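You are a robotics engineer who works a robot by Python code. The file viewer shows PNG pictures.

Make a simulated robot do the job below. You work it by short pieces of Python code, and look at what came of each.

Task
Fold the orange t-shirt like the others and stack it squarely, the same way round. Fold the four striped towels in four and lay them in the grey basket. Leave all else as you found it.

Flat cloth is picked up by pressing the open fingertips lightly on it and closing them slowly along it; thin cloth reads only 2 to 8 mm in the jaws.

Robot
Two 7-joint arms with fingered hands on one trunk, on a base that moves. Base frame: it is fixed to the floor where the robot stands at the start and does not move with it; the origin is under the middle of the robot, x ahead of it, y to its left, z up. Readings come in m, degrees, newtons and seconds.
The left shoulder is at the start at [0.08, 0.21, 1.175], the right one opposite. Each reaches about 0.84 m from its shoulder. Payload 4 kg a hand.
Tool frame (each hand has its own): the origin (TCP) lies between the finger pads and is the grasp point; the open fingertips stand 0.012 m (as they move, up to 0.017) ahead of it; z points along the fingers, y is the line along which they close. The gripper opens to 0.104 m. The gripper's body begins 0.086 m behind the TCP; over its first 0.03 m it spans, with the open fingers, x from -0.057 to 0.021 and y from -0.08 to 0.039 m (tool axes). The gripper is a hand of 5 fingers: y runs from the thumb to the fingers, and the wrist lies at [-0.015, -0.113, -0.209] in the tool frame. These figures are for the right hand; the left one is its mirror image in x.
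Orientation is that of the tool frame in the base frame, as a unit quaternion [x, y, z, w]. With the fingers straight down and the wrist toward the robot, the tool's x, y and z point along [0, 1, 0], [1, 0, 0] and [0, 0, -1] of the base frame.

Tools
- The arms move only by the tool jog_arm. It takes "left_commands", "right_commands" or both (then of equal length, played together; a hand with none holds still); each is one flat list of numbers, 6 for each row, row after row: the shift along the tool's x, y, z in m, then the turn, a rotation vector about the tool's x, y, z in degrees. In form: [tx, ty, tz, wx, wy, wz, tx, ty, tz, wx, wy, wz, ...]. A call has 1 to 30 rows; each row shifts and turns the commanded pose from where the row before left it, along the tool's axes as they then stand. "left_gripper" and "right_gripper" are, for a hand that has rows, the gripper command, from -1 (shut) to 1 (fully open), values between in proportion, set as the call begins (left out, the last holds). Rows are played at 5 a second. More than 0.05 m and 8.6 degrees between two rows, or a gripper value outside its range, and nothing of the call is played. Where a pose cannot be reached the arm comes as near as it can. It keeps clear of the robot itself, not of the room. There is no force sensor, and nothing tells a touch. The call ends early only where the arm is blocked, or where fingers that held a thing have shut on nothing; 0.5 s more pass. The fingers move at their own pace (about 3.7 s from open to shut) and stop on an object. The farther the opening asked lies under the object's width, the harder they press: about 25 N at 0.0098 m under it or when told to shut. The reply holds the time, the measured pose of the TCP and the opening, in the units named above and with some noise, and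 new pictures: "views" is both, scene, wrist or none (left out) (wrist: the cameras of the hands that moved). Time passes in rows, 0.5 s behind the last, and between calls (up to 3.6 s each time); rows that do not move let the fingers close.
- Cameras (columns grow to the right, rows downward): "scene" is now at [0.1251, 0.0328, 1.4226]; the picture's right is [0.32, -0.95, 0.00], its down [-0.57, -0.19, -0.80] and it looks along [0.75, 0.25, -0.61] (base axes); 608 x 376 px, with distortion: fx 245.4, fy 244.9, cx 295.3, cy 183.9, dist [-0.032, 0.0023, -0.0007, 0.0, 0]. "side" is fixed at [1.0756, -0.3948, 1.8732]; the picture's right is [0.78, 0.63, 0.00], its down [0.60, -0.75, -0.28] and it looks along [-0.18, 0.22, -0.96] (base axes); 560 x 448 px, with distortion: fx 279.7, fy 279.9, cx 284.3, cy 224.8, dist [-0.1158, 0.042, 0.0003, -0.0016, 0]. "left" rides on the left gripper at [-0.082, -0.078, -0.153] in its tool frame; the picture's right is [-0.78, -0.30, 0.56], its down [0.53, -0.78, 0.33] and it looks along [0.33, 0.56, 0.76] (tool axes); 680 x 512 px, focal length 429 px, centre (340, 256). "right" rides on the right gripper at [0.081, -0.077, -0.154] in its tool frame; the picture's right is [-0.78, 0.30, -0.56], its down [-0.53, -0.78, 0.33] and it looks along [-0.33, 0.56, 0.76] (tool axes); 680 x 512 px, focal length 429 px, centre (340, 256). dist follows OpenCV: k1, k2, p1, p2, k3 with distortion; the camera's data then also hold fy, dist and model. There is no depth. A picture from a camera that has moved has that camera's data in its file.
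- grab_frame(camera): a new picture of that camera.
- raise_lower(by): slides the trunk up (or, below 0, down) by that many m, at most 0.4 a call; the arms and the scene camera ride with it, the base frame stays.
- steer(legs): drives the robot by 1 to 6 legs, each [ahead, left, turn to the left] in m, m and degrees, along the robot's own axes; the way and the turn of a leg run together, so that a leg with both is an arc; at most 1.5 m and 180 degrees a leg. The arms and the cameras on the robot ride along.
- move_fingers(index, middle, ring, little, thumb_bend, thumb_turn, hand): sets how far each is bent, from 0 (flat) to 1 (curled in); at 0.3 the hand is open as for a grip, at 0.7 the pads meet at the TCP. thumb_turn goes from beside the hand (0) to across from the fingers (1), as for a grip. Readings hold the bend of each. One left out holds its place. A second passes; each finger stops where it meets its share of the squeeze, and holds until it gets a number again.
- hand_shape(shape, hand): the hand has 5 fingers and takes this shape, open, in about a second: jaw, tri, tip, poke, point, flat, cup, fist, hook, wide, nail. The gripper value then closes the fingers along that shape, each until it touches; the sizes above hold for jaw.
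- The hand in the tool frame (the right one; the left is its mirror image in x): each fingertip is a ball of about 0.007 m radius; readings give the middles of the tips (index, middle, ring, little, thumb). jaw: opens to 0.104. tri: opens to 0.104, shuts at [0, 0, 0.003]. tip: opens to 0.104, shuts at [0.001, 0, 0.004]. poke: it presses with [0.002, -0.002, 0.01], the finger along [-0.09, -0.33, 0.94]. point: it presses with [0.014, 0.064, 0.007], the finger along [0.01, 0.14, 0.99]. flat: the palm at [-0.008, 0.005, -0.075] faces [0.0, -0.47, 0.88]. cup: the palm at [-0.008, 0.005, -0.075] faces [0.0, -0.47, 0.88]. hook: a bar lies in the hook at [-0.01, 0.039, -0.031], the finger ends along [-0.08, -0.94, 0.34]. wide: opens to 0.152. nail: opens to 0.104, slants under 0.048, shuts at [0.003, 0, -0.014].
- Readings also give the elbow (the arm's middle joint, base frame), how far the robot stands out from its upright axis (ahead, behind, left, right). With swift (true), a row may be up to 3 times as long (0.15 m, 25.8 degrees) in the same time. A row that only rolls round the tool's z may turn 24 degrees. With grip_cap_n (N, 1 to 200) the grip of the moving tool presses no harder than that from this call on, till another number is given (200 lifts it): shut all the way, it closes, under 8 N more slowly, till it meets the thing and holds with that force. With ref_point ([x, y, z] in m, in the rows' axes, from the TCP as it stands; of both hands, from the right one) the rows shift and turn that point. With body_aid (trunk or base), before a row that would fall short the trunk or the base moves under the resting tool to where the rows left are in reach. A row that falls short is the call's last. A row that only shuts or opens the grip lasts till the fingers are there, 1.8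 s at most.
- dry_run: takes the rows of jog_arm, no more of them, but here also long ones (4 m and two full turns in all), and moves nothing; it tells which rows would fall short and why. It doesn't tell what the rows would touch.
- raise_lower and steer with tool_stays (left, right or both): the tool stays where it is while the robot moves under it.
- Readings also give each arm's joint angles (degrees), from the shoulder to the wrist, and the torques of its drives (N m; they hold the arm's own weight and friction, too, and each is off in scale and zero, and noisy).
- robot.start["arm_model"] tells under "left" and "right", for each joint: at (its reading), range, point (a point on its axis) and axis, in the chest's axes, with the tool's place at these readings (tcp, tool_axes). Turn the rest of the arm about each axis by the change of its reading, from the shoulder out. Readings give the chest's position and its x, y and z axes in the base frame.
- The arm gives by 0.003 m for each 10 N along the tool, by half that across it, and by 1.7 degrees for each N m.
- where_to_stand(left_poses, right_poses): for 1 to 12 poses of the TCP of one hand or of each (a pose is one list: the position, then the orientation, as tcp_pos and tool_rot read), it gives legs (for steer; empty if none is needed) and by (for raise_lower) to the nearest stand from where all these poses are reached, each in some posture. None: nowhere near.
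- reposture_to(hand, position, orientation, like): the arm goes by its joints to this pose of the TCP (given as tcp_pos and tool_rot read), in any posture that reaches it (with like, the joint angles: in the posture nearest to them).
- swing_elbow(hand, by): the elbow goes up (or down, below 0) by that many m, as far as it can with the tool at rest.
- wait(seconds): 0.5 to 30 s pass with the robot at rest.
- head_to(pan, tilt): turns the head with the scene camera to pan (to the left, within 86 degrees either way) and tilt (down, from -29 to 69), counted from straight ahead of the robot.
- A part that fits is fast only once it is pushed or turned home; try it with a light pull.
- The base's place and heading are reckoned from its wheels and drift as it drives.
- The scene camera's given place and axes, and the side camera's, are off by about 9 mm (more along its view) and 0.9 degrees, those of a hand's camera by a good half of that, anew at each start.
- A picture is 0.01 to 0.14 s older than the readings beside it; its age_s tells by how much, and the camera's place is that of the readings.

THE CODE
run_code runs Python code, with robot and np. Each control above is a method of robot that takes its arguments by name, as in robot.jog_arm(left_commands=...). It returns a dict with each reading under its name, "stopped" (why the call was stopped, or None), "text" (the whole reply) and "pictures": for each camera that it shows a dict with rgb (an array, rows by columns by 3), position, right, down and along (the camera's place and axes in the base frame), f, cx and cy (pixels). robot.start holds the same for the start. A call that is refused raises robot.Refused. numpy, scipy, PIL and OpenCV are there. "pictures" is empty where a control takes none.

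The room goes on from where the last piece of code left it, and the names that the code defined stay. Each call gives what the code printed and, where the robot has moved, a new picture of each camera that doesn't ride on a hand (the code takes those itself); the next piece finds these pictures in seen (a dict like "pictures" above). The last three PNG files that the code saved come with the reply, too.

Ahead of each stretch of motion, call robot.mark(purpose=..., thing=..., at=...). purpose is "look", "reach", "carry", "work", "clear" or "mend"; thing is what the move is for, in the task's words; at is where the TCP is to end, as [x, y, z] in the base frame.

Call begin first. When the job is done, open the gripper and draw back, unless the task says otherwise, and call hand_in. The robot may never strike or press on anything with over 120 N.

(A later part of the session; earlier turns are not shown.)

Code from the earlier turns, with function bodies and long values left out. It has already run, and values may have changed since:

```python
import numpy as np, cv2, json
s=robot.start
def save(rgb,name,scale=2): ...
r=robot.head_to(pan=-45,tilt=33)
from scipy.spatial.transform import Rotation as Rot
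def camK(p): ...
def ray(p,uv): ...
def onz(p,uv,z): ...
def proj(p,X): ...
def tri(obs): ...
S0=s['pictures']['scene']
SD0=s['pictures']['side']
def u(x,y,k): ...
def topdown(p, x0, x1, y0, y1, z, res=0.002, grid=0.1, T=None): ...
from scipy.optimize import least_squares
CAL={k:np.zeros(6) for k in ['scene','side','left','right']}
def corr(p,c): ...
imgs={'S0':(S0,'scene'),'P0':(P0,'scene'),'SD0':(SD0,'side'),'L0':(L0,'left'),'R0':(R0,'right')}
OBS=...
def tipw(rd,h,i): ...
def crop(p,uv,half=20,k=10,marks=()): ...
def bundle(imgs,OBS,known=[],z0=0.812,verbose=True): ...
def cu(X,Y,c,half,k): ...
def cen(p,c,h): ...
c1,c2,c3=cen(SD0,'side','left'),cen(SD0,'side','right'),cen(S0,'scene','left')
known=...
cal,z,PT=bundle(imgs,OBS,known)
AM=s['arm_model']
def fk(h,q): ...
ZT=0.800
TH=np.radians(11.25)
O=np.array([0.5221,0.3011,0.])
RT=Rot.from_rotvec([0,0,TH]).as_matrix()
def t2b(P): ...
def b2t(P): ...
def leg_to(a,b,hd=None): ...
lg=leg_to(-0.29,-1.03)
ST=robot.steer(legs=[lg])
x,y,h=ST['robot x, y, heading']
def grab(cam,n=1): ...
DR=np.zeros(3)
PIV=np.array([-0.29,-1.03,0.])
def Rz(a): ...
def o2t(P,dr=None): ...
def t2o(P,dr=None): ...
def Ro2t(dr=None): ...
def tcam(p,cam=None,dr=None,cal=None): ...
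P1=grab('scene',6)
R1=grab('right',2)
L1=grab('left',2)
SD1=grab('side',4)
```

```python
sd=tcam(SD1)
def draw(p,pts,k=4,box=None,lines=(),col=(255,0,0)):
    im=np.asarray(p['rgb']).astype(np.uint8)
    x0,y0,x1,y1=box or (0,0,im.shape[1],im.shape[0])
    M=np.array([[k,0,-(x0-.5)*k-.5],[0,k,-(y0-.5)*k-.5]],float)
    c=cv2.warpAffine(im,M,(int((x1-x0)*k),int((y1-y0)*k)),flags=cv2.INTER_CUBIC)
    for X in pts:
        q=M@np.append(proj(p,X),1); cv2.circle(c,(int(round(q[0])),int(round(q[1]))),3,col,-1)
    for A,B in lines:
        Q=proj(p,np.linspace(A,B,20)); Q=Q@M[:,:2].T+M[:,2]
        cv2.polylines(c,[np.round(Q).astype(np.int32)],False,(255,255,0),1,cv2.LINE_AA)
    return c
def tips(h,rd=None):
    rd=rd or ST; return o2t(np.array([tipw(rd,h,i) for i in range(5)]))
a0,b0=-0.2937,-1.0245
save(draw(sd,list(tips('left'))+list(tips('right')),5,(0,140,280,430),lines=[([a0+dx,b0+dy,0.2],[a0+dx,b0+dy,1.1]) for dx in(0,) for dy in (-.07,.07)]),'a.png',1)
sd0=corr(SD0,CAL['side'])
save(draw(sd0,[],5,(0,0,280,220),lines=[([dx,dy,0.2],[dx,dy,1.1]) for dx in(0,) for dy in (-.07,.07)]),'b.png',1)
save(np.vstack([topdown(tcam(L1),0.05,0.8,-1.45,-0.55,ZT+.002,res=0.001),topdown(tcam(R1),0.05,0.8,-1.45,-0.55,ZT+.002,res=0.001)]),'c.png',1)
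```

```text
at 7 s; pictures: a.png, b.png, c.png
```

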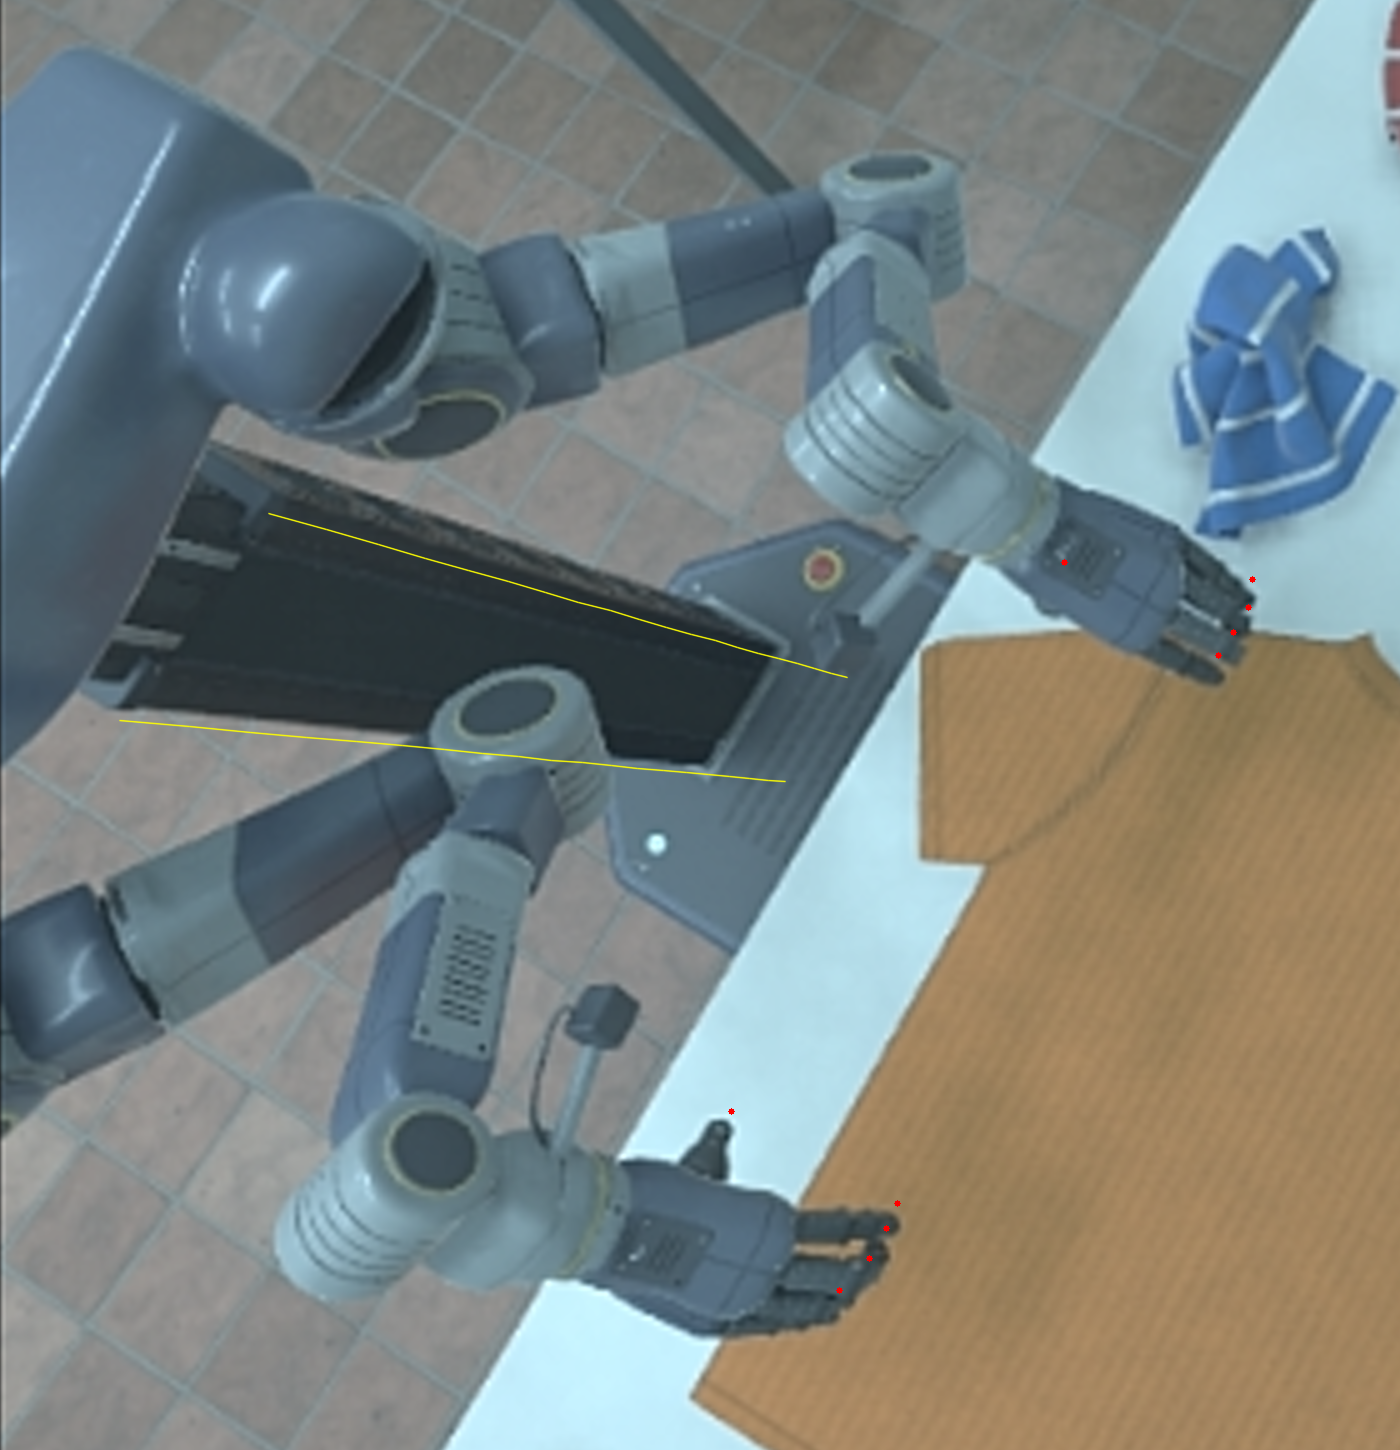

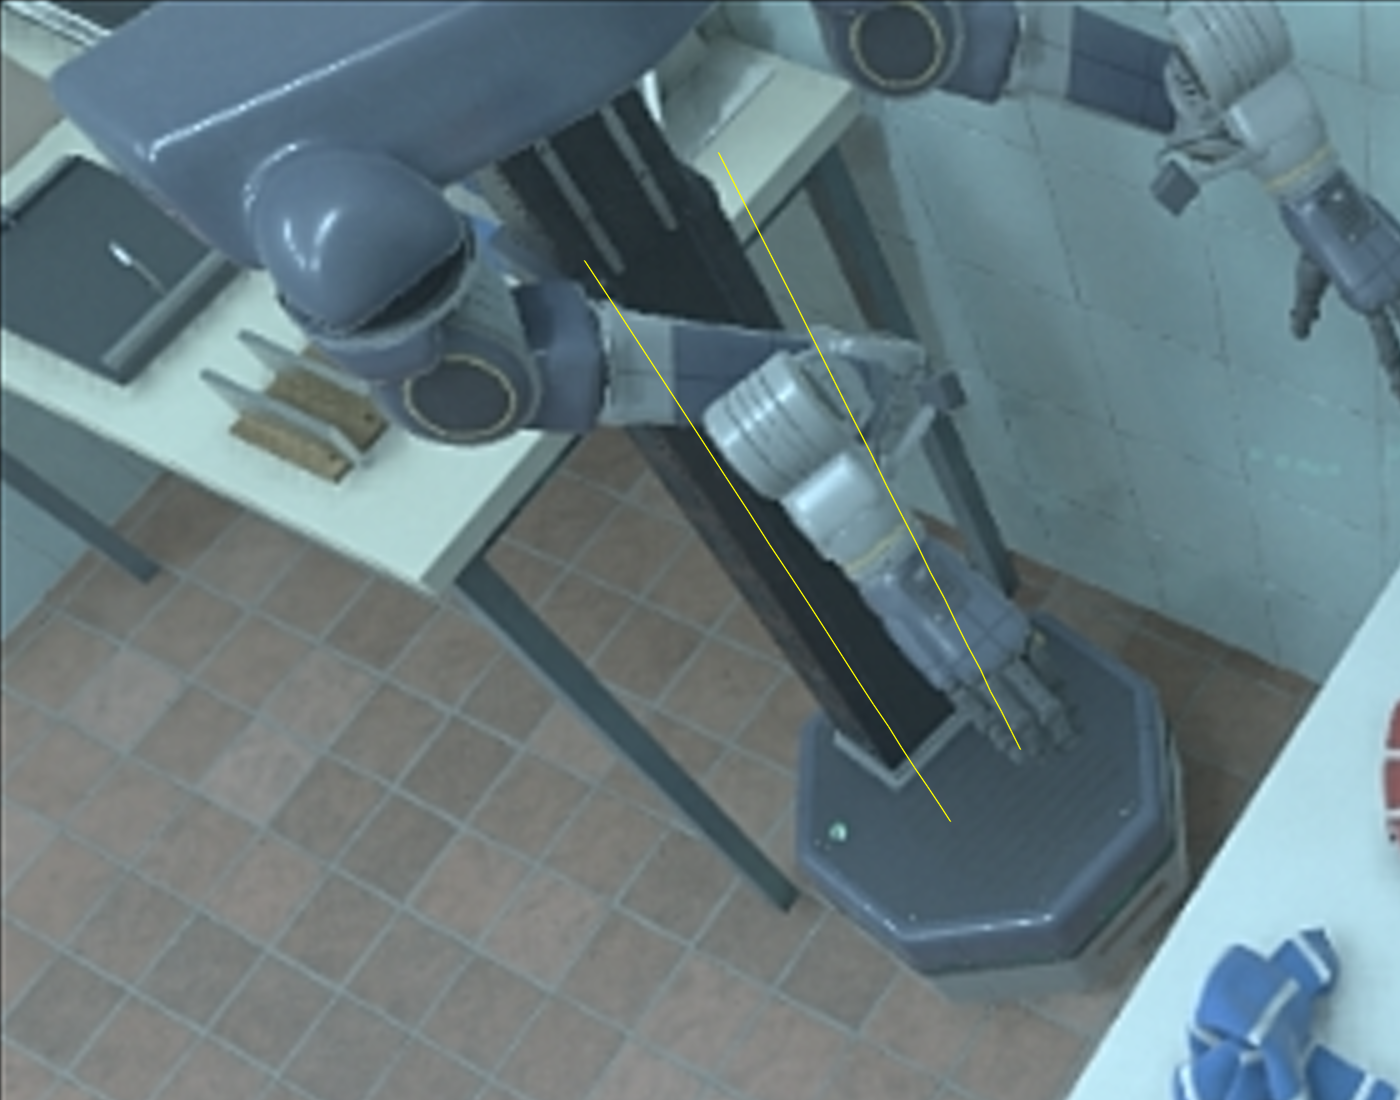

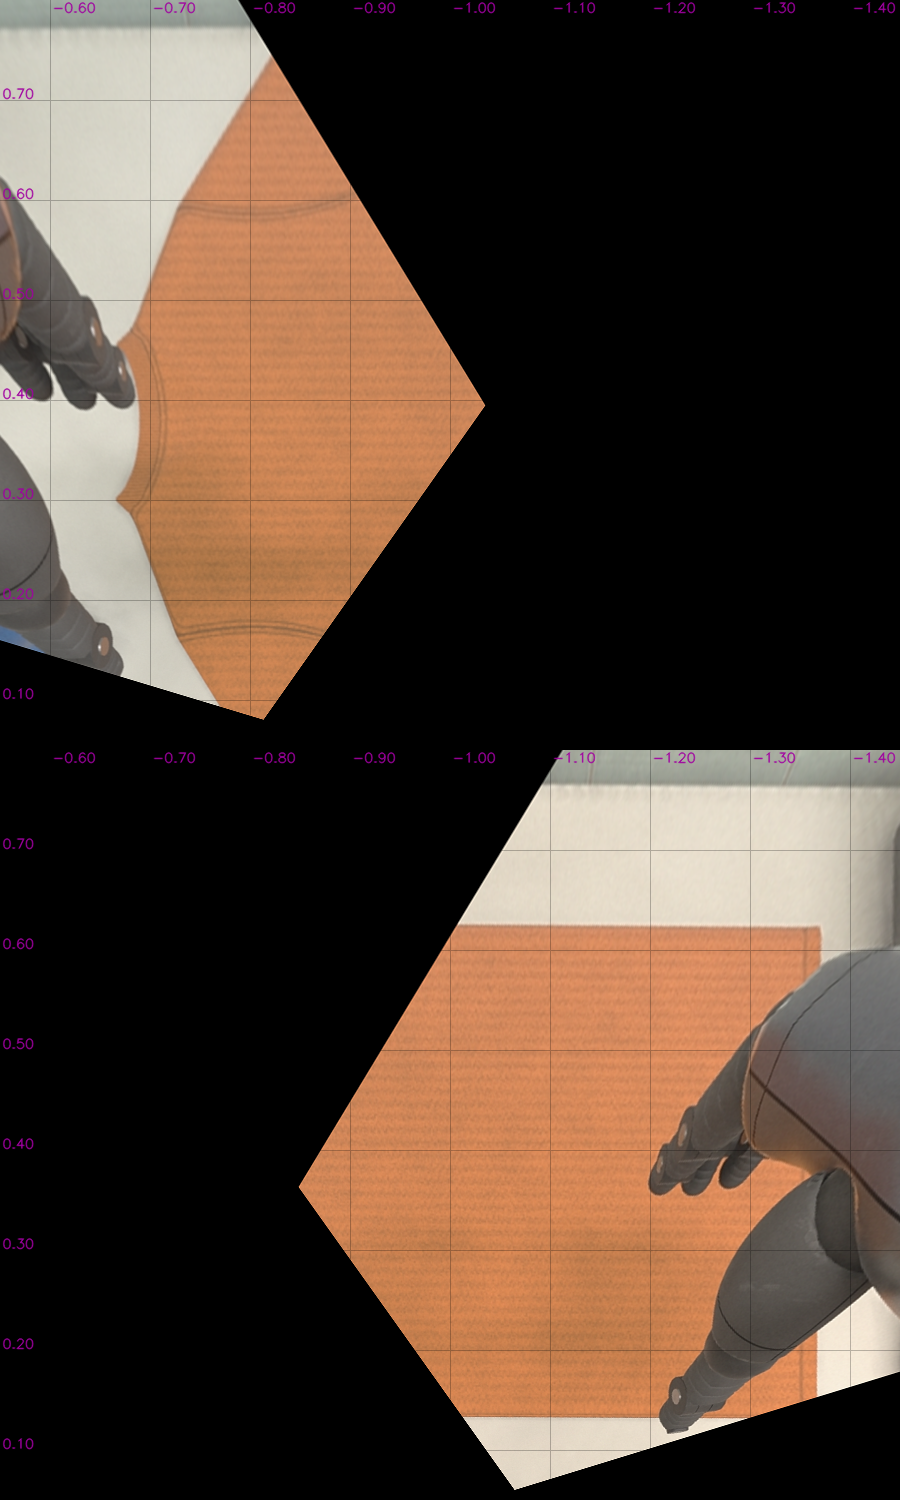

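```python
def tdpix(p,X,Y,x1,y1,z,res): return proj(p,np.array([x1-Y*res,y1-X*res,z]))
IM={k:(v[0],v[1],0) for k,v in imgs.items()}
IM.update({'P1':(P1,'scene',1),'R1':(R1,'right',1),'L1':(L1,'left',1),'SD1':(SD1,'side',0)})
OBS['hN'][1].append(('P1',cu(545,898,(185+10,135+10),10,6)))
OBS['hF'][1].append(('P1',cu(60,417,(195,145),10,6))); OBS['hF'][1].append(('R1',u(717,259,1.5)))
OBS['sFB'][1].append(('P1',u(183,622,2.5))); OBS['aF'][1].append(('P1',u(172,653,2.5)))
OBS['cN'][1].append(('L1',u(542,473,1.5)))
OBS['shN']=(.002,[('L1',u(727,645,1.5)),('SD0',u(590,661,2.5)),('P0',u(537,524,2.5))])
OBS['shF']=(.002,[('L1',u(491,155,1.5)),('SD0',u(835,791,2.5)),('P0',u(388,441,2.5)),('R0',u(727,75,1.5))])
OBS['tNR']=(0,[('P1',cu(1312,529,(195,145),10,6)),('P0',cu(1225,372,(240,100),10,9))])
KN=[(i,Xk,uv,sg,0) for i,Xk,uv,sg in known]
KN+=[('SD1',tipw(ST,'right',4),cu(720,1131,(10,150),10,5),.6,1),('SD1',tipw(ST,'right',0),cu(890,1223,(10,150),10,5),.6,1),('SD1',tipw(ST,'left',0),cu(1215,677,(10,150),10,5),.6,1)]
DRS={0:np.zeros(3),1:np.zeros(3)}
def bundle2(IM,OBS,KN,fixz=None):
    names=list(OBS); cams=list(CAL); sts=[k for k in DRS if k!=0]
    X0=[tri([(tcam(IM[i][0],IM[i][1],DRS[IM[i][2]]),uv) for i,uv in OBS[n][1]])[0] for n in names]
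    x0=np.concatenate([np.concatenate([CAL[c] for c in cams]),[ZT]]+[DRS[k] for k in sts]+[np.ravel(X0)])
    sig={'scene':(.006,.009,.6),'side':(.006,.009,.6),'left':(.004,.005,.4),'right':(.004,.005,.4)}
    n0=25+3*len(sts)
    def unpack(x):
        drs={k:x[25+3*i:28+3*i] for i,k in enumerate(sts)}; drs[0]=np.zeros(3)
        return {c:x[6*i:6*i+6] for i,c in enumerate(cams)},x[24],drs,x[n0:].reshape(-1,3)
    def res(x):
        cal,z,drs,X=unpack(x); r=[]
        cs={k:tcam(p,c,drs[st],cal) for k,(p,c,st) in IM.items()}
        for c in cams:
            a,b,d=sig[c]; r+=list(cal[c]/np.array([a,a,b]+[np.radians(d)]*3))
        for k in sts: r+=list(drs[k]/np.array([.03,.03,.03]))
        if fixz: r.append((z-fixz)/.001)
        for n,Xi in zip(names,X):
            if OBS[n][0] is not None: r.append((Xi[2]-z-OBS[n][0])/.001)
            for i,uv in OBS[n][1]: r+=list((proj(cs[i],Xi)-uv)/.6)
        for i,Xk,uv,sg,st in KN: r+=list((proj(cs[i],o2t(Xk,drs[st]))-uv)/sg)
        return np.array(r)
    o=least_squares(res,x0,loss='soft_l1',x_scale=.01)
    cov=np.linalg.inv(o.jac.T@o.jac); cal,z,drs,X=unpack(o.x)
    print('cost',o.cost,'z',z,'+-',cov[24,24]**.5,drs)
    for c in cams: print(c,np.round(cal[c][:3]*1000,1),np.round(np.degrees(cal[c][3:]),2))
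    return cal,z,drs,dict(zip(names,X))
cal,z,drs,PT=bundle2(IM,OBS,KN)
CAL.update(cal); DRS.update(drs); DR=DRS[1].copy()
for n in PT: print(n,PT[n],[(i,np.round(proj(tcam(IM[i][0],IM[i][1],DRS[IM[i][2]]),PT[n])-uv,1).tolist()) for i,uv in OBS[n][1]])
```

```text
cost 29.26776161778931 z 0.8010306729771709 +- 0.001931307865888142 {1: array([ 0.0011, -0.0097, -0.0036]), 0: array([0., 0., 0.])}
scene [10.9  2.2  7.5] [ 0.8  -0.49  0.93]
side [ 0.  -3.8 -3.9] [ 0.42 -0.21 -0.63]
left [-8.4 -1.1 12.1] [-0.12  0.15 -0.12]
right [ 5.7 -2.9 -3.1] [-0.29  0.2  -0.02]
tNL [0.002  0.0006 0.8007] [('S0', [0.0, -0.5]), ('SD0', [-0.4, -0.2]), ('L0', [0.0, 0.0])]
tFL [ 0.7766 -0.0029  0.8005] [('S0', [-0.0, -0.1]), ('SD0', [-0.5, -0.1]), ('L0', [-0.3, -0.2])]
sNT [ 0.0008 -0.8475  0.8031] [('S0', [0.0, 0.4]), ('SD0', [0.1, 0.0]), ('P0', [-0.3, -0.3])]
sNB [ 0.0848 -0.982   0.8032] [('S0', [0.2, 0.1]), ('SD0', [0.3, 0.1]), ('P0', [-0.2, 0.2])]
cN [ 0.3042 -0.6774  0.8032] [('S0', [-0.5, -0.1]), ('SD0', [-0.0, -0.2]), ('P0', [-0.4, 0.5]), ('R0', [0.3, -0.1]), ('L1', [0.3, 0.0])]
cF [ 0.4586 -0.6799  0.8032] [('S0', [-0.3, -0.0]), ('SD0', [-0.2, 0.4]), ('P0', [-0.2, 0.7]), ('R0', [0.1, 0.0])]
sFT [ 0.7599 -0.8506  0.8032] [('S0', [-0.5, -0.5]), ('SD0', [0.3, -0.1]), ('P0', [0.7, 0.2]), ('R0', [0.1, 0.2])]
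sFB [ 0.678  -0.9864  0.8042] [('S0', [-0.0, 0.1]), ('SD0', [0.2, 0.5]), ('P0', [-0.2, 0.4]), ('R0', [-0.5, 1.0]), ('P1', [-0.2, -0.1])]
aF [ 0.6287 -0.9677  0.8031] [('S0', [0.2, -0.2]), ('SD0', [-0.4, 0.1]), ('P0', [0.6, 0.2]), ('R0', [-0.4, -0.3]), ('P1', [-0.1, -0.1])]
aN [ 0.1282 -0.9658  0.8031] [('S0', [-0.4, 0.0]), ('SD0', [-0.6, 0.2]), ('P0', [-0.1, -0.1])]
hN [ 0.1294 -1.3782  0.8029] [('SD0', [-0.1, -0.3]), ('P0', [0.3, -0.1]), ('P1', [-0.1, -0.3])]
hF [ 0.6249 -1.3818  0.803 ] [('S0', [0.0, -0.5]), ('P0', [0.4, -0.3]), ('R0', [0.0, -0.4]), ('P1', [-0.2, -0.0]), ('R1', [-0.1, 0.3])]
redtip [ 0.1018 -0.0473  0.8304] [('S0', [-0.3, 0.2]), ('L0', [0.0, -0.1])]
bluetip [ 0.2331 -0.4936  0.8094] [('S0', [0.5, 0.1]), ('SD0', [0.2, -0.1]), ('R0', [-0.1, -0.0])]
yeltip [ 0.3384 -0.0936  0.807 ] [('S0', [-0.0, -0.6]), ('SD0', [0.2, -0.2]), ('L0', [0.2, 0.1])]
greentip [ 0.5122 -0.3344  0.8085] [('S0', [0.3, 0.4]), ('SD0', [-0.0, 0.1]), ('P0', [-0.3, -0.1])]
shN [ 0.1679 -0.738   0.8029] [('L1', [-0.2, -0.1]), ('SD0', [-0.5, 0.1]), ('P0', [1.3, 0.1])]
shF [ 0.592  -0.7397  0.8026] [('L1', [0.2, 0.5]), ('SD0', [1.0, -0.1]), ('P0', [0.4, -0.3]), ('R0', [0.8, -0.4])]
tNR [-0.0121 -1.8912  0.8011] [('P1', [0.1, -0.0]), ('P0', [-0.2, 0.1])]
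at 7 s; pictures: none, as the robot has not moved
```

```python
from scipy.interpolate import PchipInterpolator
ZT=0.801
RD=np.array([[0,1,0],[1,0,0],[0,0,-1.]])
def Rof(yaw,pitch=0,roll=0):
    return Rz(np.radians(yaw))@RD@Rot.from_euler('XY',[-pitch,roll],degrees=True).as_matrix()
def ypr(R):
    e=Rot.from_matrix(RD.T@R).as_euler('ZXY',degrees=True); return np.array([-e[0],-e[1],e[2]])
HS=('left','right')
def meas(h,rd=None):
    rd=rd or ST
    return np.concatenate([o2t(rd[h+'_tcp_pos']),ypr(Ro2t()@Rot.from_quat(rd[h+'_tool_rot']).as_matrix())])
CMD={}
def sync(hs=HS):
    for h in hs: CMD[h]=meas(h)
sync()
def rows_of(p0,P):
    out=[];p=np.array(p0[:3]);R=Rof(*p0[3:])
    for q in P:
        R2=Rof(*q[3:]); out.append(np.concatenate([R.T@(q[:3]-p),Rot.from_matrix(R.T@R2).as_rotvec(degrees=True)])); p=np.array(q[:3]);R=R2
    return np.array(out)
def plan(W,v=0.04,w=7.0,start=None,ease=1.5,nmin=2):
    start=start or CMD
    W={h:np.vstack([start[h],np.array(x,float).reshape(-1,6)]) for h,x in W.items()}
    n=len(next(iter(W.values())))
    vs=np.broadcast_to(v,(n-1,))
    dt=[max(max(np.linalg.norm(x[i+1,:3]-x[i,:3])/vs[i],np.degrees(Rot.from_matrix(Rof(*x[i,3:]).T@Rof(*x[i+1,3:])).magnitude())/w,0.2) for x in W.values()) for i in range(n-1)]
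    T=np.concatenate([[0],np.cumsum(dt)]); N=max(nmin,int(np.ceil(T[-1]+ease)))
    while True:
        k=np.arange(N)+.5; sp=np.minimum(1,np.minimum(k,N-k)/max(ease,1e-3)); tt=np.cumsum(sp)/sp.sum()*T[-1]
        P={h:(PchipInterpolator(T,x,axis=0)(tt)) for h,x in W.items()}
        ok=True
        for h in P:
            rw=rows_of(start[h],P[h])
            if np.linalg.norm(rw[:,:3],axis=1).max()>.049 or np.linalg.norm(rw[:,3:],axis=1).max()>8.4: ok=False
        if ok: return P
        N+=1
def gv(wd): return float(np.clip(wd/0.104*2-1,-1,1))
LOG=[]
def status():
    for h in HS:
        m=meas(h); print(h[0].upper(),m[:3].round(4),m[3:].round(1),'err',((m-CMD[h])[:3]*1000).round(1),'w',ST[h+'_grip_width'],'q',ST[h+'_joint angles'],'elb z',ST[h+'_elbow'][2])
    print('t',ST['clock'],'chest',o2t(ST['chest position']),'stopped',ST['stopped'])
def play(P,gl=None,gr=None,quiet=False,**kw):
    global ST
    N=len(next(iter(P.values())))
    nch=int(np.ceil(N/30)); bd=np.linspace(0,N,nch+1).round().astype(int)
    for i0,i1 in zip(bd[:-1],bd[1:]):
        a=dict(kw)
        for h in P: a[h+'_commands']=[float(x) for x in rows_of(CMD[h],P[h][i0:i1]).ravel()]
        if gl is not None: a['left_gripper']=gv(gl)
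        if gr is not None: a['right_gripper']=gv(gr)
        ST=robot.jog_arm(**a)
        for h in P: CMD[h]=np.array(P[h][i1-1])
        LOG.append({k:v for k,v in ST.items() if k!='pictures'})
        if ST['stopped'] or 'short' in ST['text']:
            print('!!',ST['stopped'],[l for l in ST['text'].split('\n') if 'short' in l]); status(); raise RuntimeError('stopped')
    if not quiet: status()
def go(L=None,R=None,gl=None,gr=None,v=0.04,w=7.,ease=1.5,nmin=2,**kw):
    W={h:x for h,x in zip(HS,(L,R)) if x is not None}
    play(plan(W,v,w,ease=ease,nmin=nmin),gl,gr,**kw)
def dry(L=None,R=None):
    a={}
    for h,x in zip(HS,(L,R)):
        if x is not None: a[h+'_commands']=[float(t) for t in rows_of(CMD[h],np.array(x,float).reshape(-1,6)).ravel()]
    r=robot.dry_run(**a); print(r['text']); return r
def mark(purpose,thing,p): robot.mark(purpose=purpose,thing=thing,at=[round(float(x),3) for x in t2o(np.array(p[:3],float))])
status()
z0=ZT+0.015
_=dry(L=[[0.04,-0.855,z0+.05,0,0,0],[0.04,-0.855,z0,0,0,0],[0.24,-0.855,z0+.14,0,0,0],[0.41,-0.855,z0+.01,0,-15,0],[0.47,-0.855,z0+.01,0,0,0]],
    R=[[0.16,-1.345,z0+.05,0,0,0],[0.16,-1.345,z0,0,0,0],[0.24,-1.345,z0+.05,0,0,0],[0.29,-1.345,z0+.01,0,-15,0],[0.35,-1.345,z0+.01,0,0,0]])
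```

```text
L [ 0.1896 -0.7595  1.004 ] [-0.2 -0.2 -0.1] err [0. 0. 0.] w 0.1037 q [58.4, 59.0, -54.0, 112.3, 47.2, -99.2, 25.8] elb z 1.01
R [ 0.1712 -1.1486  0.984 ] [-0.3 -0.2  0. ] err [0. 0. 0.] w 0.1037 q [-63.8, 56.0, 59.0, 116.4, -46.4, -96.8, -26.1] elb z 0.999
t 6.9 chest [-0.291  -1.0338  1.175 ] stopped None
every row is in reach
left fingertips at the last pose, as now bent (base frame): [[1.203, -0.429, 0.824], [1.201, -0.412, 0.823], [1.198, -0.395, 0.827], [1.192, -0.381, 0.846], [1.087, -0.446, 0.825]]
right fingertips at the last pose, as now bent (base frame): [[1.18, -0.922, 0.824], [1.185, -0.938, 0.823], [1.188, -0.955, 0.827], [1.189, -0.97, 0.846], [1.067, -0.951, 0.825]]
at 7 s; pictures: scene, side
```

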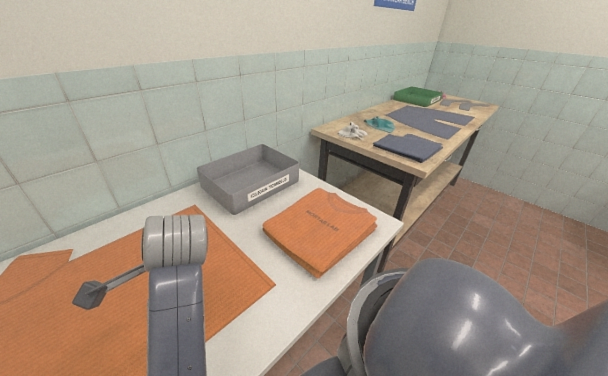

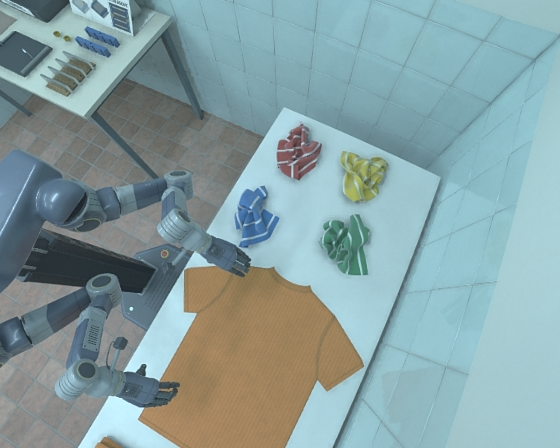

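```python
mark("reach","orange t-shirt",[0.04,-0.857,ZT+.015])
ST=robot.head_to(pan=0,tilt=52)
go(L=[[0.06,-0.845,ZT+.10,0,0,0],[0.042,-0.857,ZT+.04,0,0,0]],R=[[0.165,-1.32,ZT+.10,0,0,0],[0.165,-1.345,ZT+.04,0,0,0]],gl=.04,gr=.04,v=[.03,.02])
def look(n=2,cams=('left','right')):
    global V
    V={c:tcam(grab(c,n)) for c in cams}
    return V
def both(name='a.png',k=1):
    look()
    save(np.hstack([draw(V[h],tips(h),k) for h in HS]),name,1)
both()
for h in HS: print(h,ST[h+'_fingertips'],ST[h+'_bend'],ST[h+'_joint torques'])
```

```text
L [ 0.041  -0.8578  0.8418] [-0.3 -0.2 -0.1] err [-1.  -0.8  0.8] w 0.0405 q [93.3, 44.7, -126.9, 136.2, 6.5, -79.3, 51.5] elb z 0.97
R [ 0.1646 -1.3455  0.8416] [-0.3 -0.1 -0.1] err [-0.4 -0.5  0.6] w 0.0403 q [-39.0, 41.4, 85.8, 109.7, -11.9, -87.7, -56.8] elb z 0.949
t 11.9 chest [-0.2917 -1.0345  1.1743] stopped None
left [[-0.0058, 0.0269, 0.004], [0.011, 0.028, 0.0051], [0.0273, 0.0288, 0.0], [0.0429, 0.0295, -0.0107], [0.0004, -0.0281, 0.0023]] [0.55, 0.55, 0.55, 0.55, 0.54, 1.0] [0.11, 4.64, 1.65, 5.54, -0.64, 0.55, 0.0]
right [[0.0052, 0.0267, 0.0038], [-0.0104, 0.0273, 0.0036], [-0.0265, 0.0276, 0.0004], [-0.043, 0.029, -0.0123], [-0.0006, -0.0283, 0.0029]] [0.55, 0.55, 0.55, 0.55, 0.54, 1.0] [0.03, 8.36, -2.78, 4.24, 0.68, 0.45, 0.0]
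at 12 s; pictures: scene, side, a.png
```

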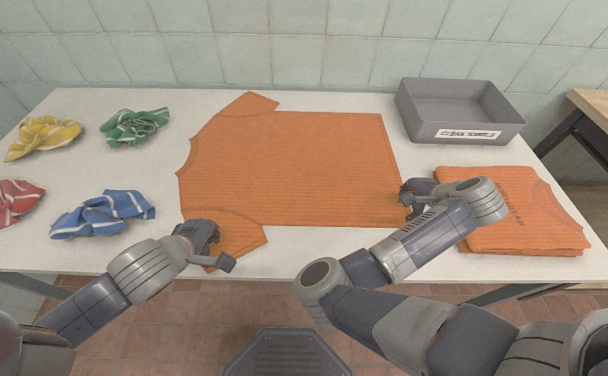

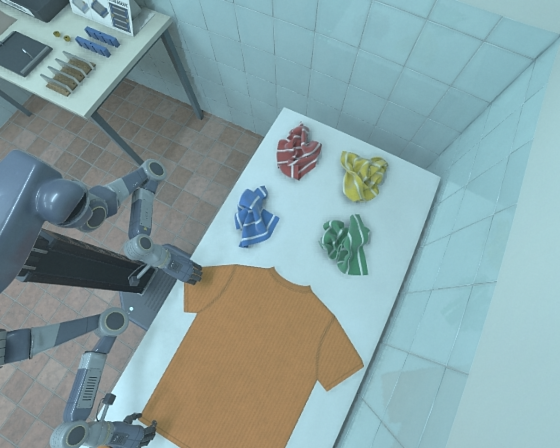

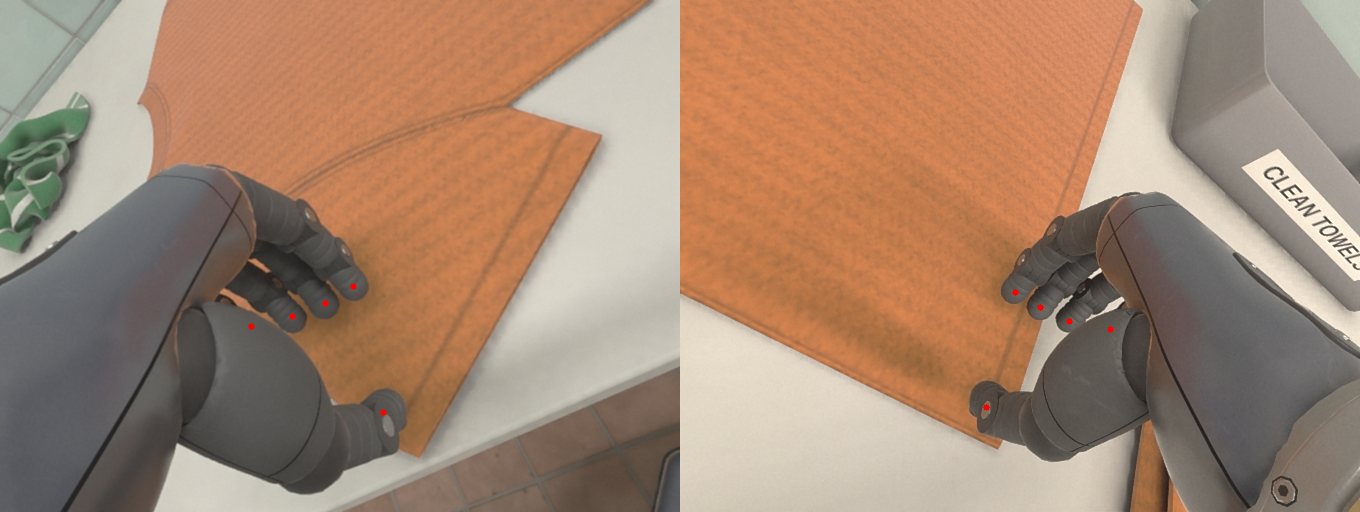

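```python
L2=grab('left',2);R2=grab('right',2);P2=grab('scene',4)
IM.update({'L2':(L2,'left',1),'R2':(R2,'right',1),'P2':(P2,'scene',1)})
OBS['sNT'][1].append(('L2',(418,457)));OBS['sNB'][1].append(('L2',(602,134)));OBS['aN'][1].append(('L2',(510,106)));OBS['cF'][1].append(('L2',(138,103)))
OBS['hN'][1].append(('R2',(318,449)));OBS['hF'][1].append(('R2',(462,7)));OBS['greentip'][1].append(('L2',(79,92))) if False else None
KN+=[('L2',tipw(ST,'left',0),(353,285),2,1),('L2',tipw(ST,'left',1),(323,304),2,1),('L2',tipw(ST,'left',2),(292,319),2,1),('R2',tipw(ST,'right',0),(336,290),2,1),('R2',tipw(ST,'right',1),(361,307),2,1)]
cal,z,drs,PT=bundle2(IM,OBS,KN)
for n in PT: print(n,PT[n],[(i,np.round(proj(tcam(IM[i][0],IM[i][1],drs[IM[i][2]],cal),PT[n])-uv,1).tolist()) for i,uv in OBS[n][1] if i[1]=='2'])
save(topdown(tcam(P2,dr=drs[1],cal=cal),-0.05,0.85,-2.0,-0.55,z,res=0.001),'a.png',1)
```

```text
cost 33.57748935710566 z 0.7990482570629575 +- 0.0014069701346445236 {1: array([ 0.0023, -0.0114, -0.0045]), 0: array([0., 0., 0.])}
scene [10.6  2.1  7.6] [ 0.81 -0.5   0.93]
side [-0.7 -2.3 -6.1] [ 0.43 -0.31 -0.59]
left [-7.9 -1.4 13.7] [-0.08  0.27 -0.22]
right [ 5.7 -2.9 -3.7] [-0.27  0.25  0.02]
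tNL [0.0034 0.0015 0.7988] []
tFL [ 0.7802 -0.0019  0.7986] []
sNT [ 0.0016 -0.8491  0.8011] [('L2', [-0.0, -0.0])]
sNB [ 0.0869 -0.9863  0.8009] [('L2', [-0.1, 0.0])]
cN [ 0.3069 -0.6785  0.8013] []
cF [ 0.4606 -0.6806  0.8011] [('L2', [-0.1, -0.2])]
sFT [ 0.7636 -0.8521  0.8012] []
sFB [ 0.6815 -0.9886  0.8022] []
aF [ 0.632  -0.9697  0.8011] []
aN [ 0.1298 -0.9669  0.8012] [('L2', [0.1, -0.0])]
hN [ 0.1318 -1.3805  0.8009] [('R2', [0.0, 0.1])]
hF [ 0.6283 -1.3857  0.8008] [('R2', [0.0, -0.1])]
redtip [ 0.1035 -0.0466  0.8285] []
bluetip [ 0.2348 -0.494   0.8076] []
yeltip [ 0.3402 -0.093   0.8053] []
greentip [ 0.5146 -0.3345  0.8069] []
shN [ 0.1704 -0.7389  0.801 ] []
shF [ 0.5953 -0.741   0.8007] []
tNR [-0.011  -1.8954  0.7991] []
at 12 s; pictures: a.png
```

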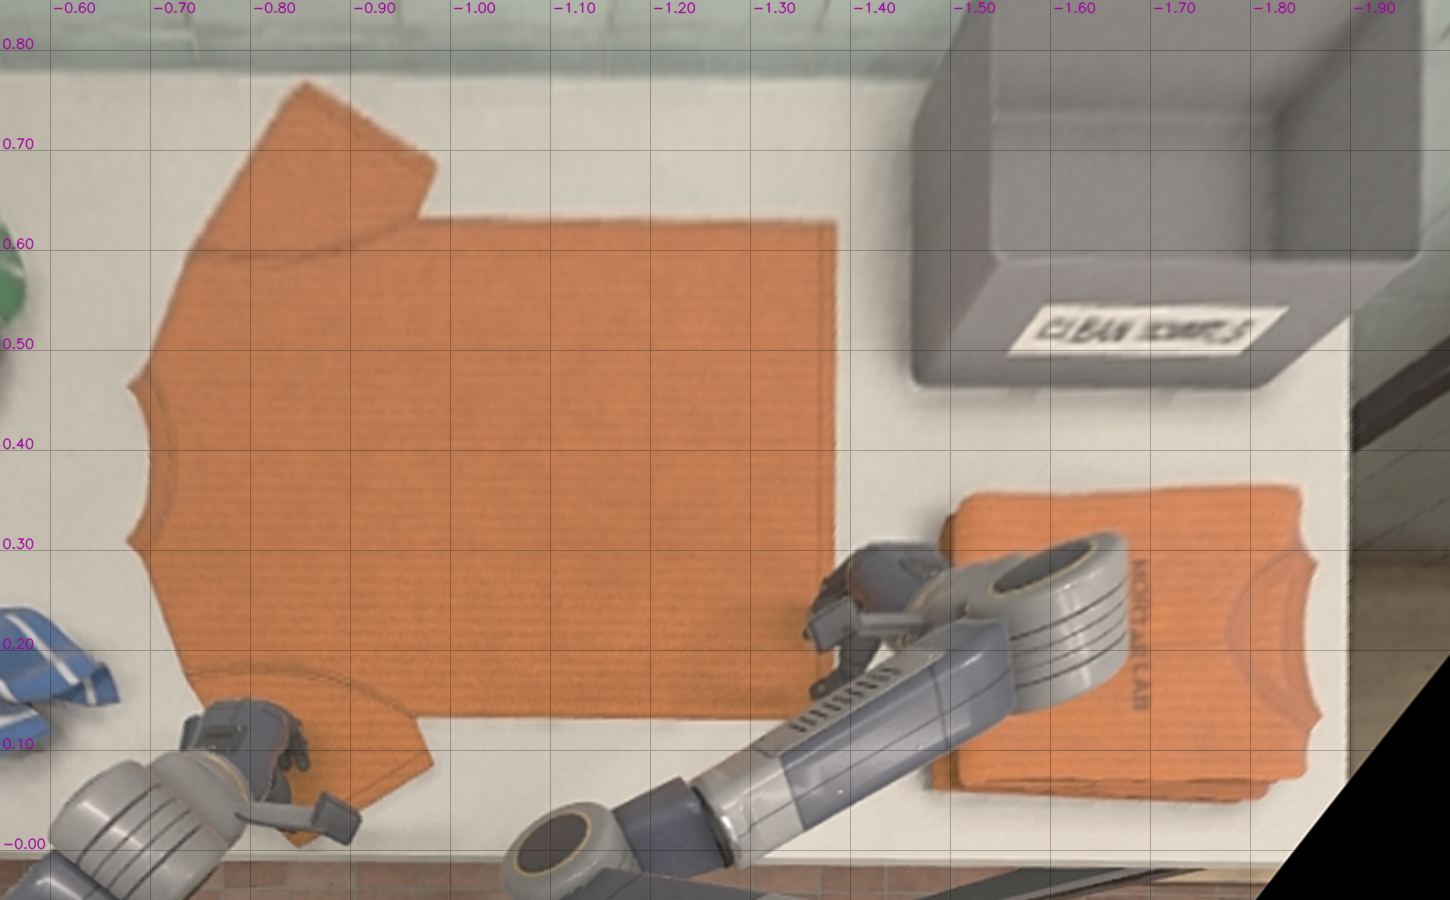

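```python
CAL.update(cal); DRS.update(drs)
keep={h:t2o(CMD[h][:3]) for h in HS}; dyaw=np.degrees(DRS[1][2]-DR[2]); DR=DRS[1].copy()
for h in HS: CMD[h][:3]=o2t(keep[h]); CMD[h][3]+=dyaw
ZT=0.800
def detail():
    for h in HS: print(h,np.round(tips(h)[:,2]-ZT,4),ST[h+'_bend'],ST[h+'_joint torques'])
go(L=[[0.044,-0.858,ZT+.012,0,0,0]],R=[[0.169,-1.345,ZT+.012,0,0,0]],v=.008)
detail(); both()
```

```text
L [ 0.0434 -0.8583  0.8135] [-0.3 -0.1 -0.1] err [-0.6 -0.3  1.5] w 0.0405 q [89.4, 51.0, -131.9, 132.1, 3.6, -72.5, 61.4] elb z 0.996
R [ 0.1684 -1.3459  0.8132] [ 0.1 -0.2  0. ] err [-0.6 -0.9  1.2] w 0.04 q [-41.5, 38.8, 89.5, 106.3, -8.7, -82.8, -57.2] elb z 0.941
t 13.4 chest [-0.2908 -1.036   1.1745] stopped None
left [0.0095 0.0083 0.0134 0.0241 0.0112] [0.55, 0.55, 0.55, 0.55, 0.54, 1.0] [0.38, 6.17, 1.7, 5.18, -0.62, 0.35, -0.03]
right [0.0099 0.0087 0.0127 0.0254 0.0104] [0.55, 0.55, 0.55, 0.55, 0.54, 1.0] [-0.19, 6.6, -2.11, 3.66, 0.41, 0.44, 0.04]
at 13 s; pictures: scene, side, a.png
```

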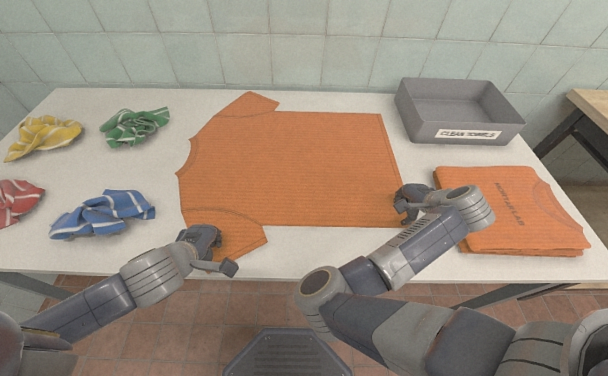

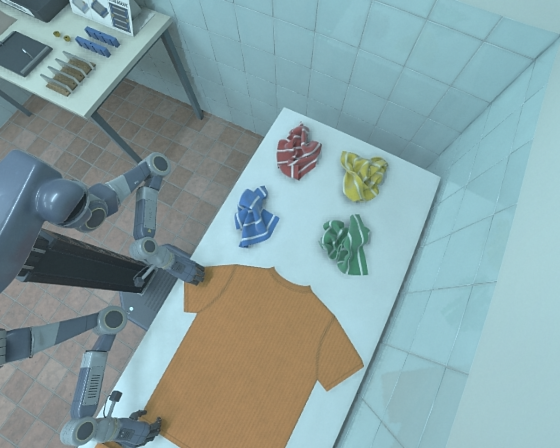

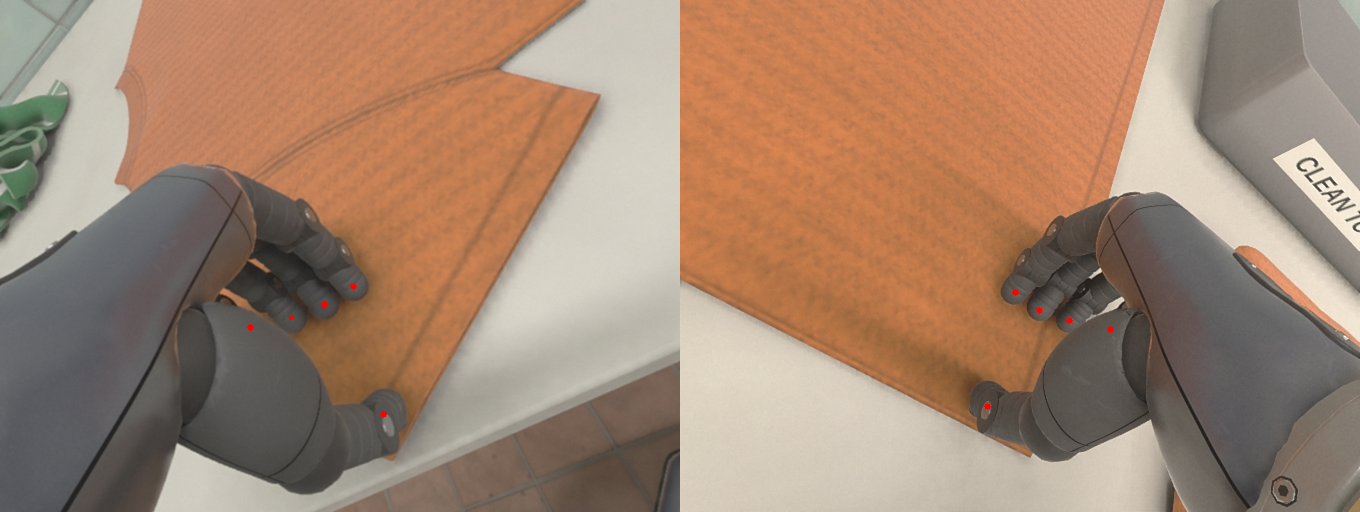

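```python
mark("work","orange t-shirt",[0.062,-0.858,ZT+.01])
go(L=[[0.044,-0.858,ZT+.0095,0,2,0]],R=[[0.169,-1.345,ZT+.0095,0,2,0]],v=.008,nmin=2,ease=0.5)
detail()
def lin(h,to,n): return np.linspace(CMD[h],np.array(to,float),n+1)[1:]
def hold(P,n): return np.vstack([P,np.repeat(P[-1:],n,0)])
play({'left':hold(lin('left',[0.062,-0.858,ZT+.0095,0,2,0],7),3),'right':hold(lin('right',[0.187,-1.345,ZT+.0095,0,2,0],7),3)},gl=0,gr=0)
detail(); both()
```

```text
L [ 0.0425 -0.8588  0.8133] [-0.2  1.9 -0.2] err [-1.5 -0.8  3.8] w 0.041 q [89.5, 52.4, -134.7, 132.4, -0.2, -70.8, 64.8] elb z 1.003
R [ 0.1684 -1.3459  0.8132] [ 0.1  1.8 -0.2] err [-0.6 -0.9  3.7] w 0.0413 q [-42.9, 38.0, 91.3, 107.0, -6.3, -81.5, -57.9] elb z 0.938
t 14.2 chest [-0.2917 -1.0358  1.1743] stopped None
left [0.0102 0.0105 0.0142 0.0248 0.0094] [0.54, 0.54, 0.55, 0.55, 0.54, 1.0] [-0.32, 5.61, 0.77, 3.35, 0.0, -0.02, -0.12]
right [0.0093 0.0106 0.0137 0.0265 0.0094] [0.55, 0.55, 0.55, 0.55, 0.54, 1.0] [0.4, 6.59, -2.23, 2.76, 0.17, 0.3, -0.02]
L [ 0.0612 -0.8582  0.812 ] [-0.2  2.  -0.3] err [-0.8 -0.2  2.5] w 0.0 q [86.7, 51.3, -129.6, 129.7, 3.1, -70.6, 62.6] elb z 0.996
R [ 0.1861 -1.3456  0.8135] [ 0.1  2.  -0.3] err [-0.9 -0.6  4. ] w 0.0 q [-40.3, 39.5, 88.1, 103.9, -8.0, -80.0, -57.0] elb z 0.942
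t 16.8 chest [-0.2919 -1.0357  1.1741] stopped None
left [0.0083 0.0087 0.0108 0.0239 0.0105] [0.71, 0.72, 0.72, 0.72, 0.63, 1.0] [0.46, 5.79, 1.01, 3.45, -0.33, 0.19, -0.03]
right [0.0099 0.01   0.0129 0.0254 0.0102] [0.7, 0.71, 0.72, 0.72, 0.69, 1.0] [-0.36, 5.84, -1.64, 2.26, 0.21, 0.4, -0.05]
at 18 s; pictures: scene, side, a.png
```

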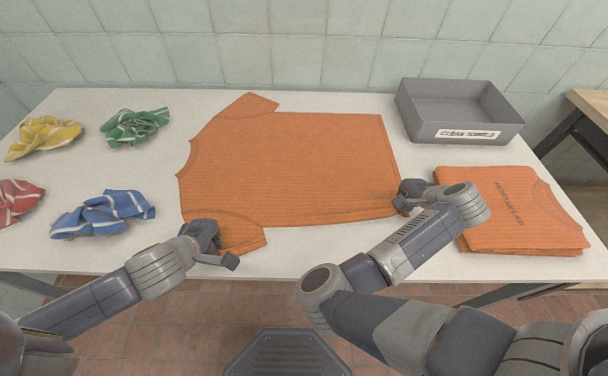

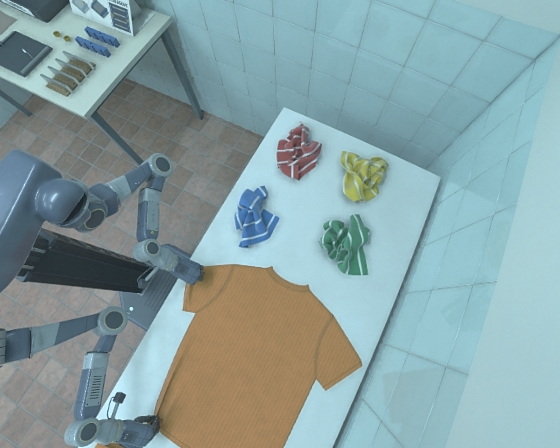

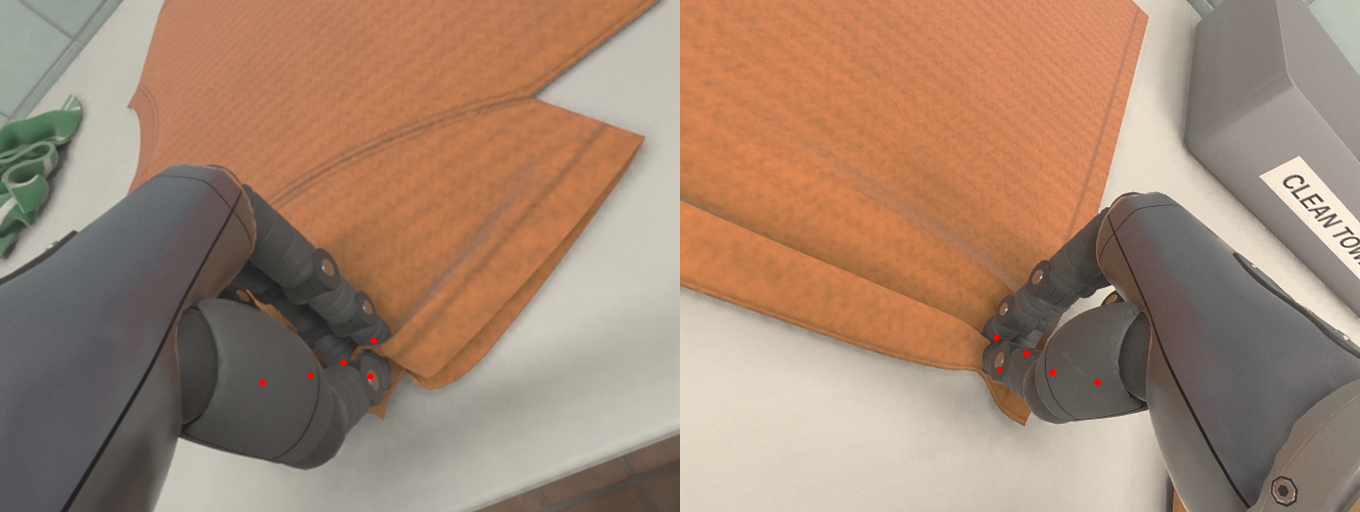

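```python
save(np.hstack([crop(V['left'],(400,360),90,4),crop(V['right'],(310,360),90,4)]),'b.png',1)
mark("work","orange t-shirt",[0.41,-0.858,ZT+.025])
go(L=[[0.072,-0.858,ZT+.04,0,2,0],[0.10,-0.858,ZT+.08,0,0,0]],R=[[0.189,-1.346,ZT+.028,0,2,0],[0.198,-1.347,ZT+.045,0,0,0]],v=.012)
both()
```

```text
L [ 0.0994 -0.8587  0.8804] [-0.2  0.1  0.1] err [-0.6 -0.7  0.4] w 0.0 q [71.5, 51.8, -101.3, 130.8, 22.7, -85.4, 54.2] elb z 0.993
R [ 0.1973 -1.3483  0.8455] [0.3 0.4 0. ] err [-0.7 -1.3  0.5] w 0.0 q [-34.8, 44.6, 81.4, 103.9, -14.4, -85.5, -56.1] elb z 0.959
t 19.9 chest [-0.2901 -1.0361  1.1749] stopped None
at 20 s; pictures: scene, side, b.png, a.png
```

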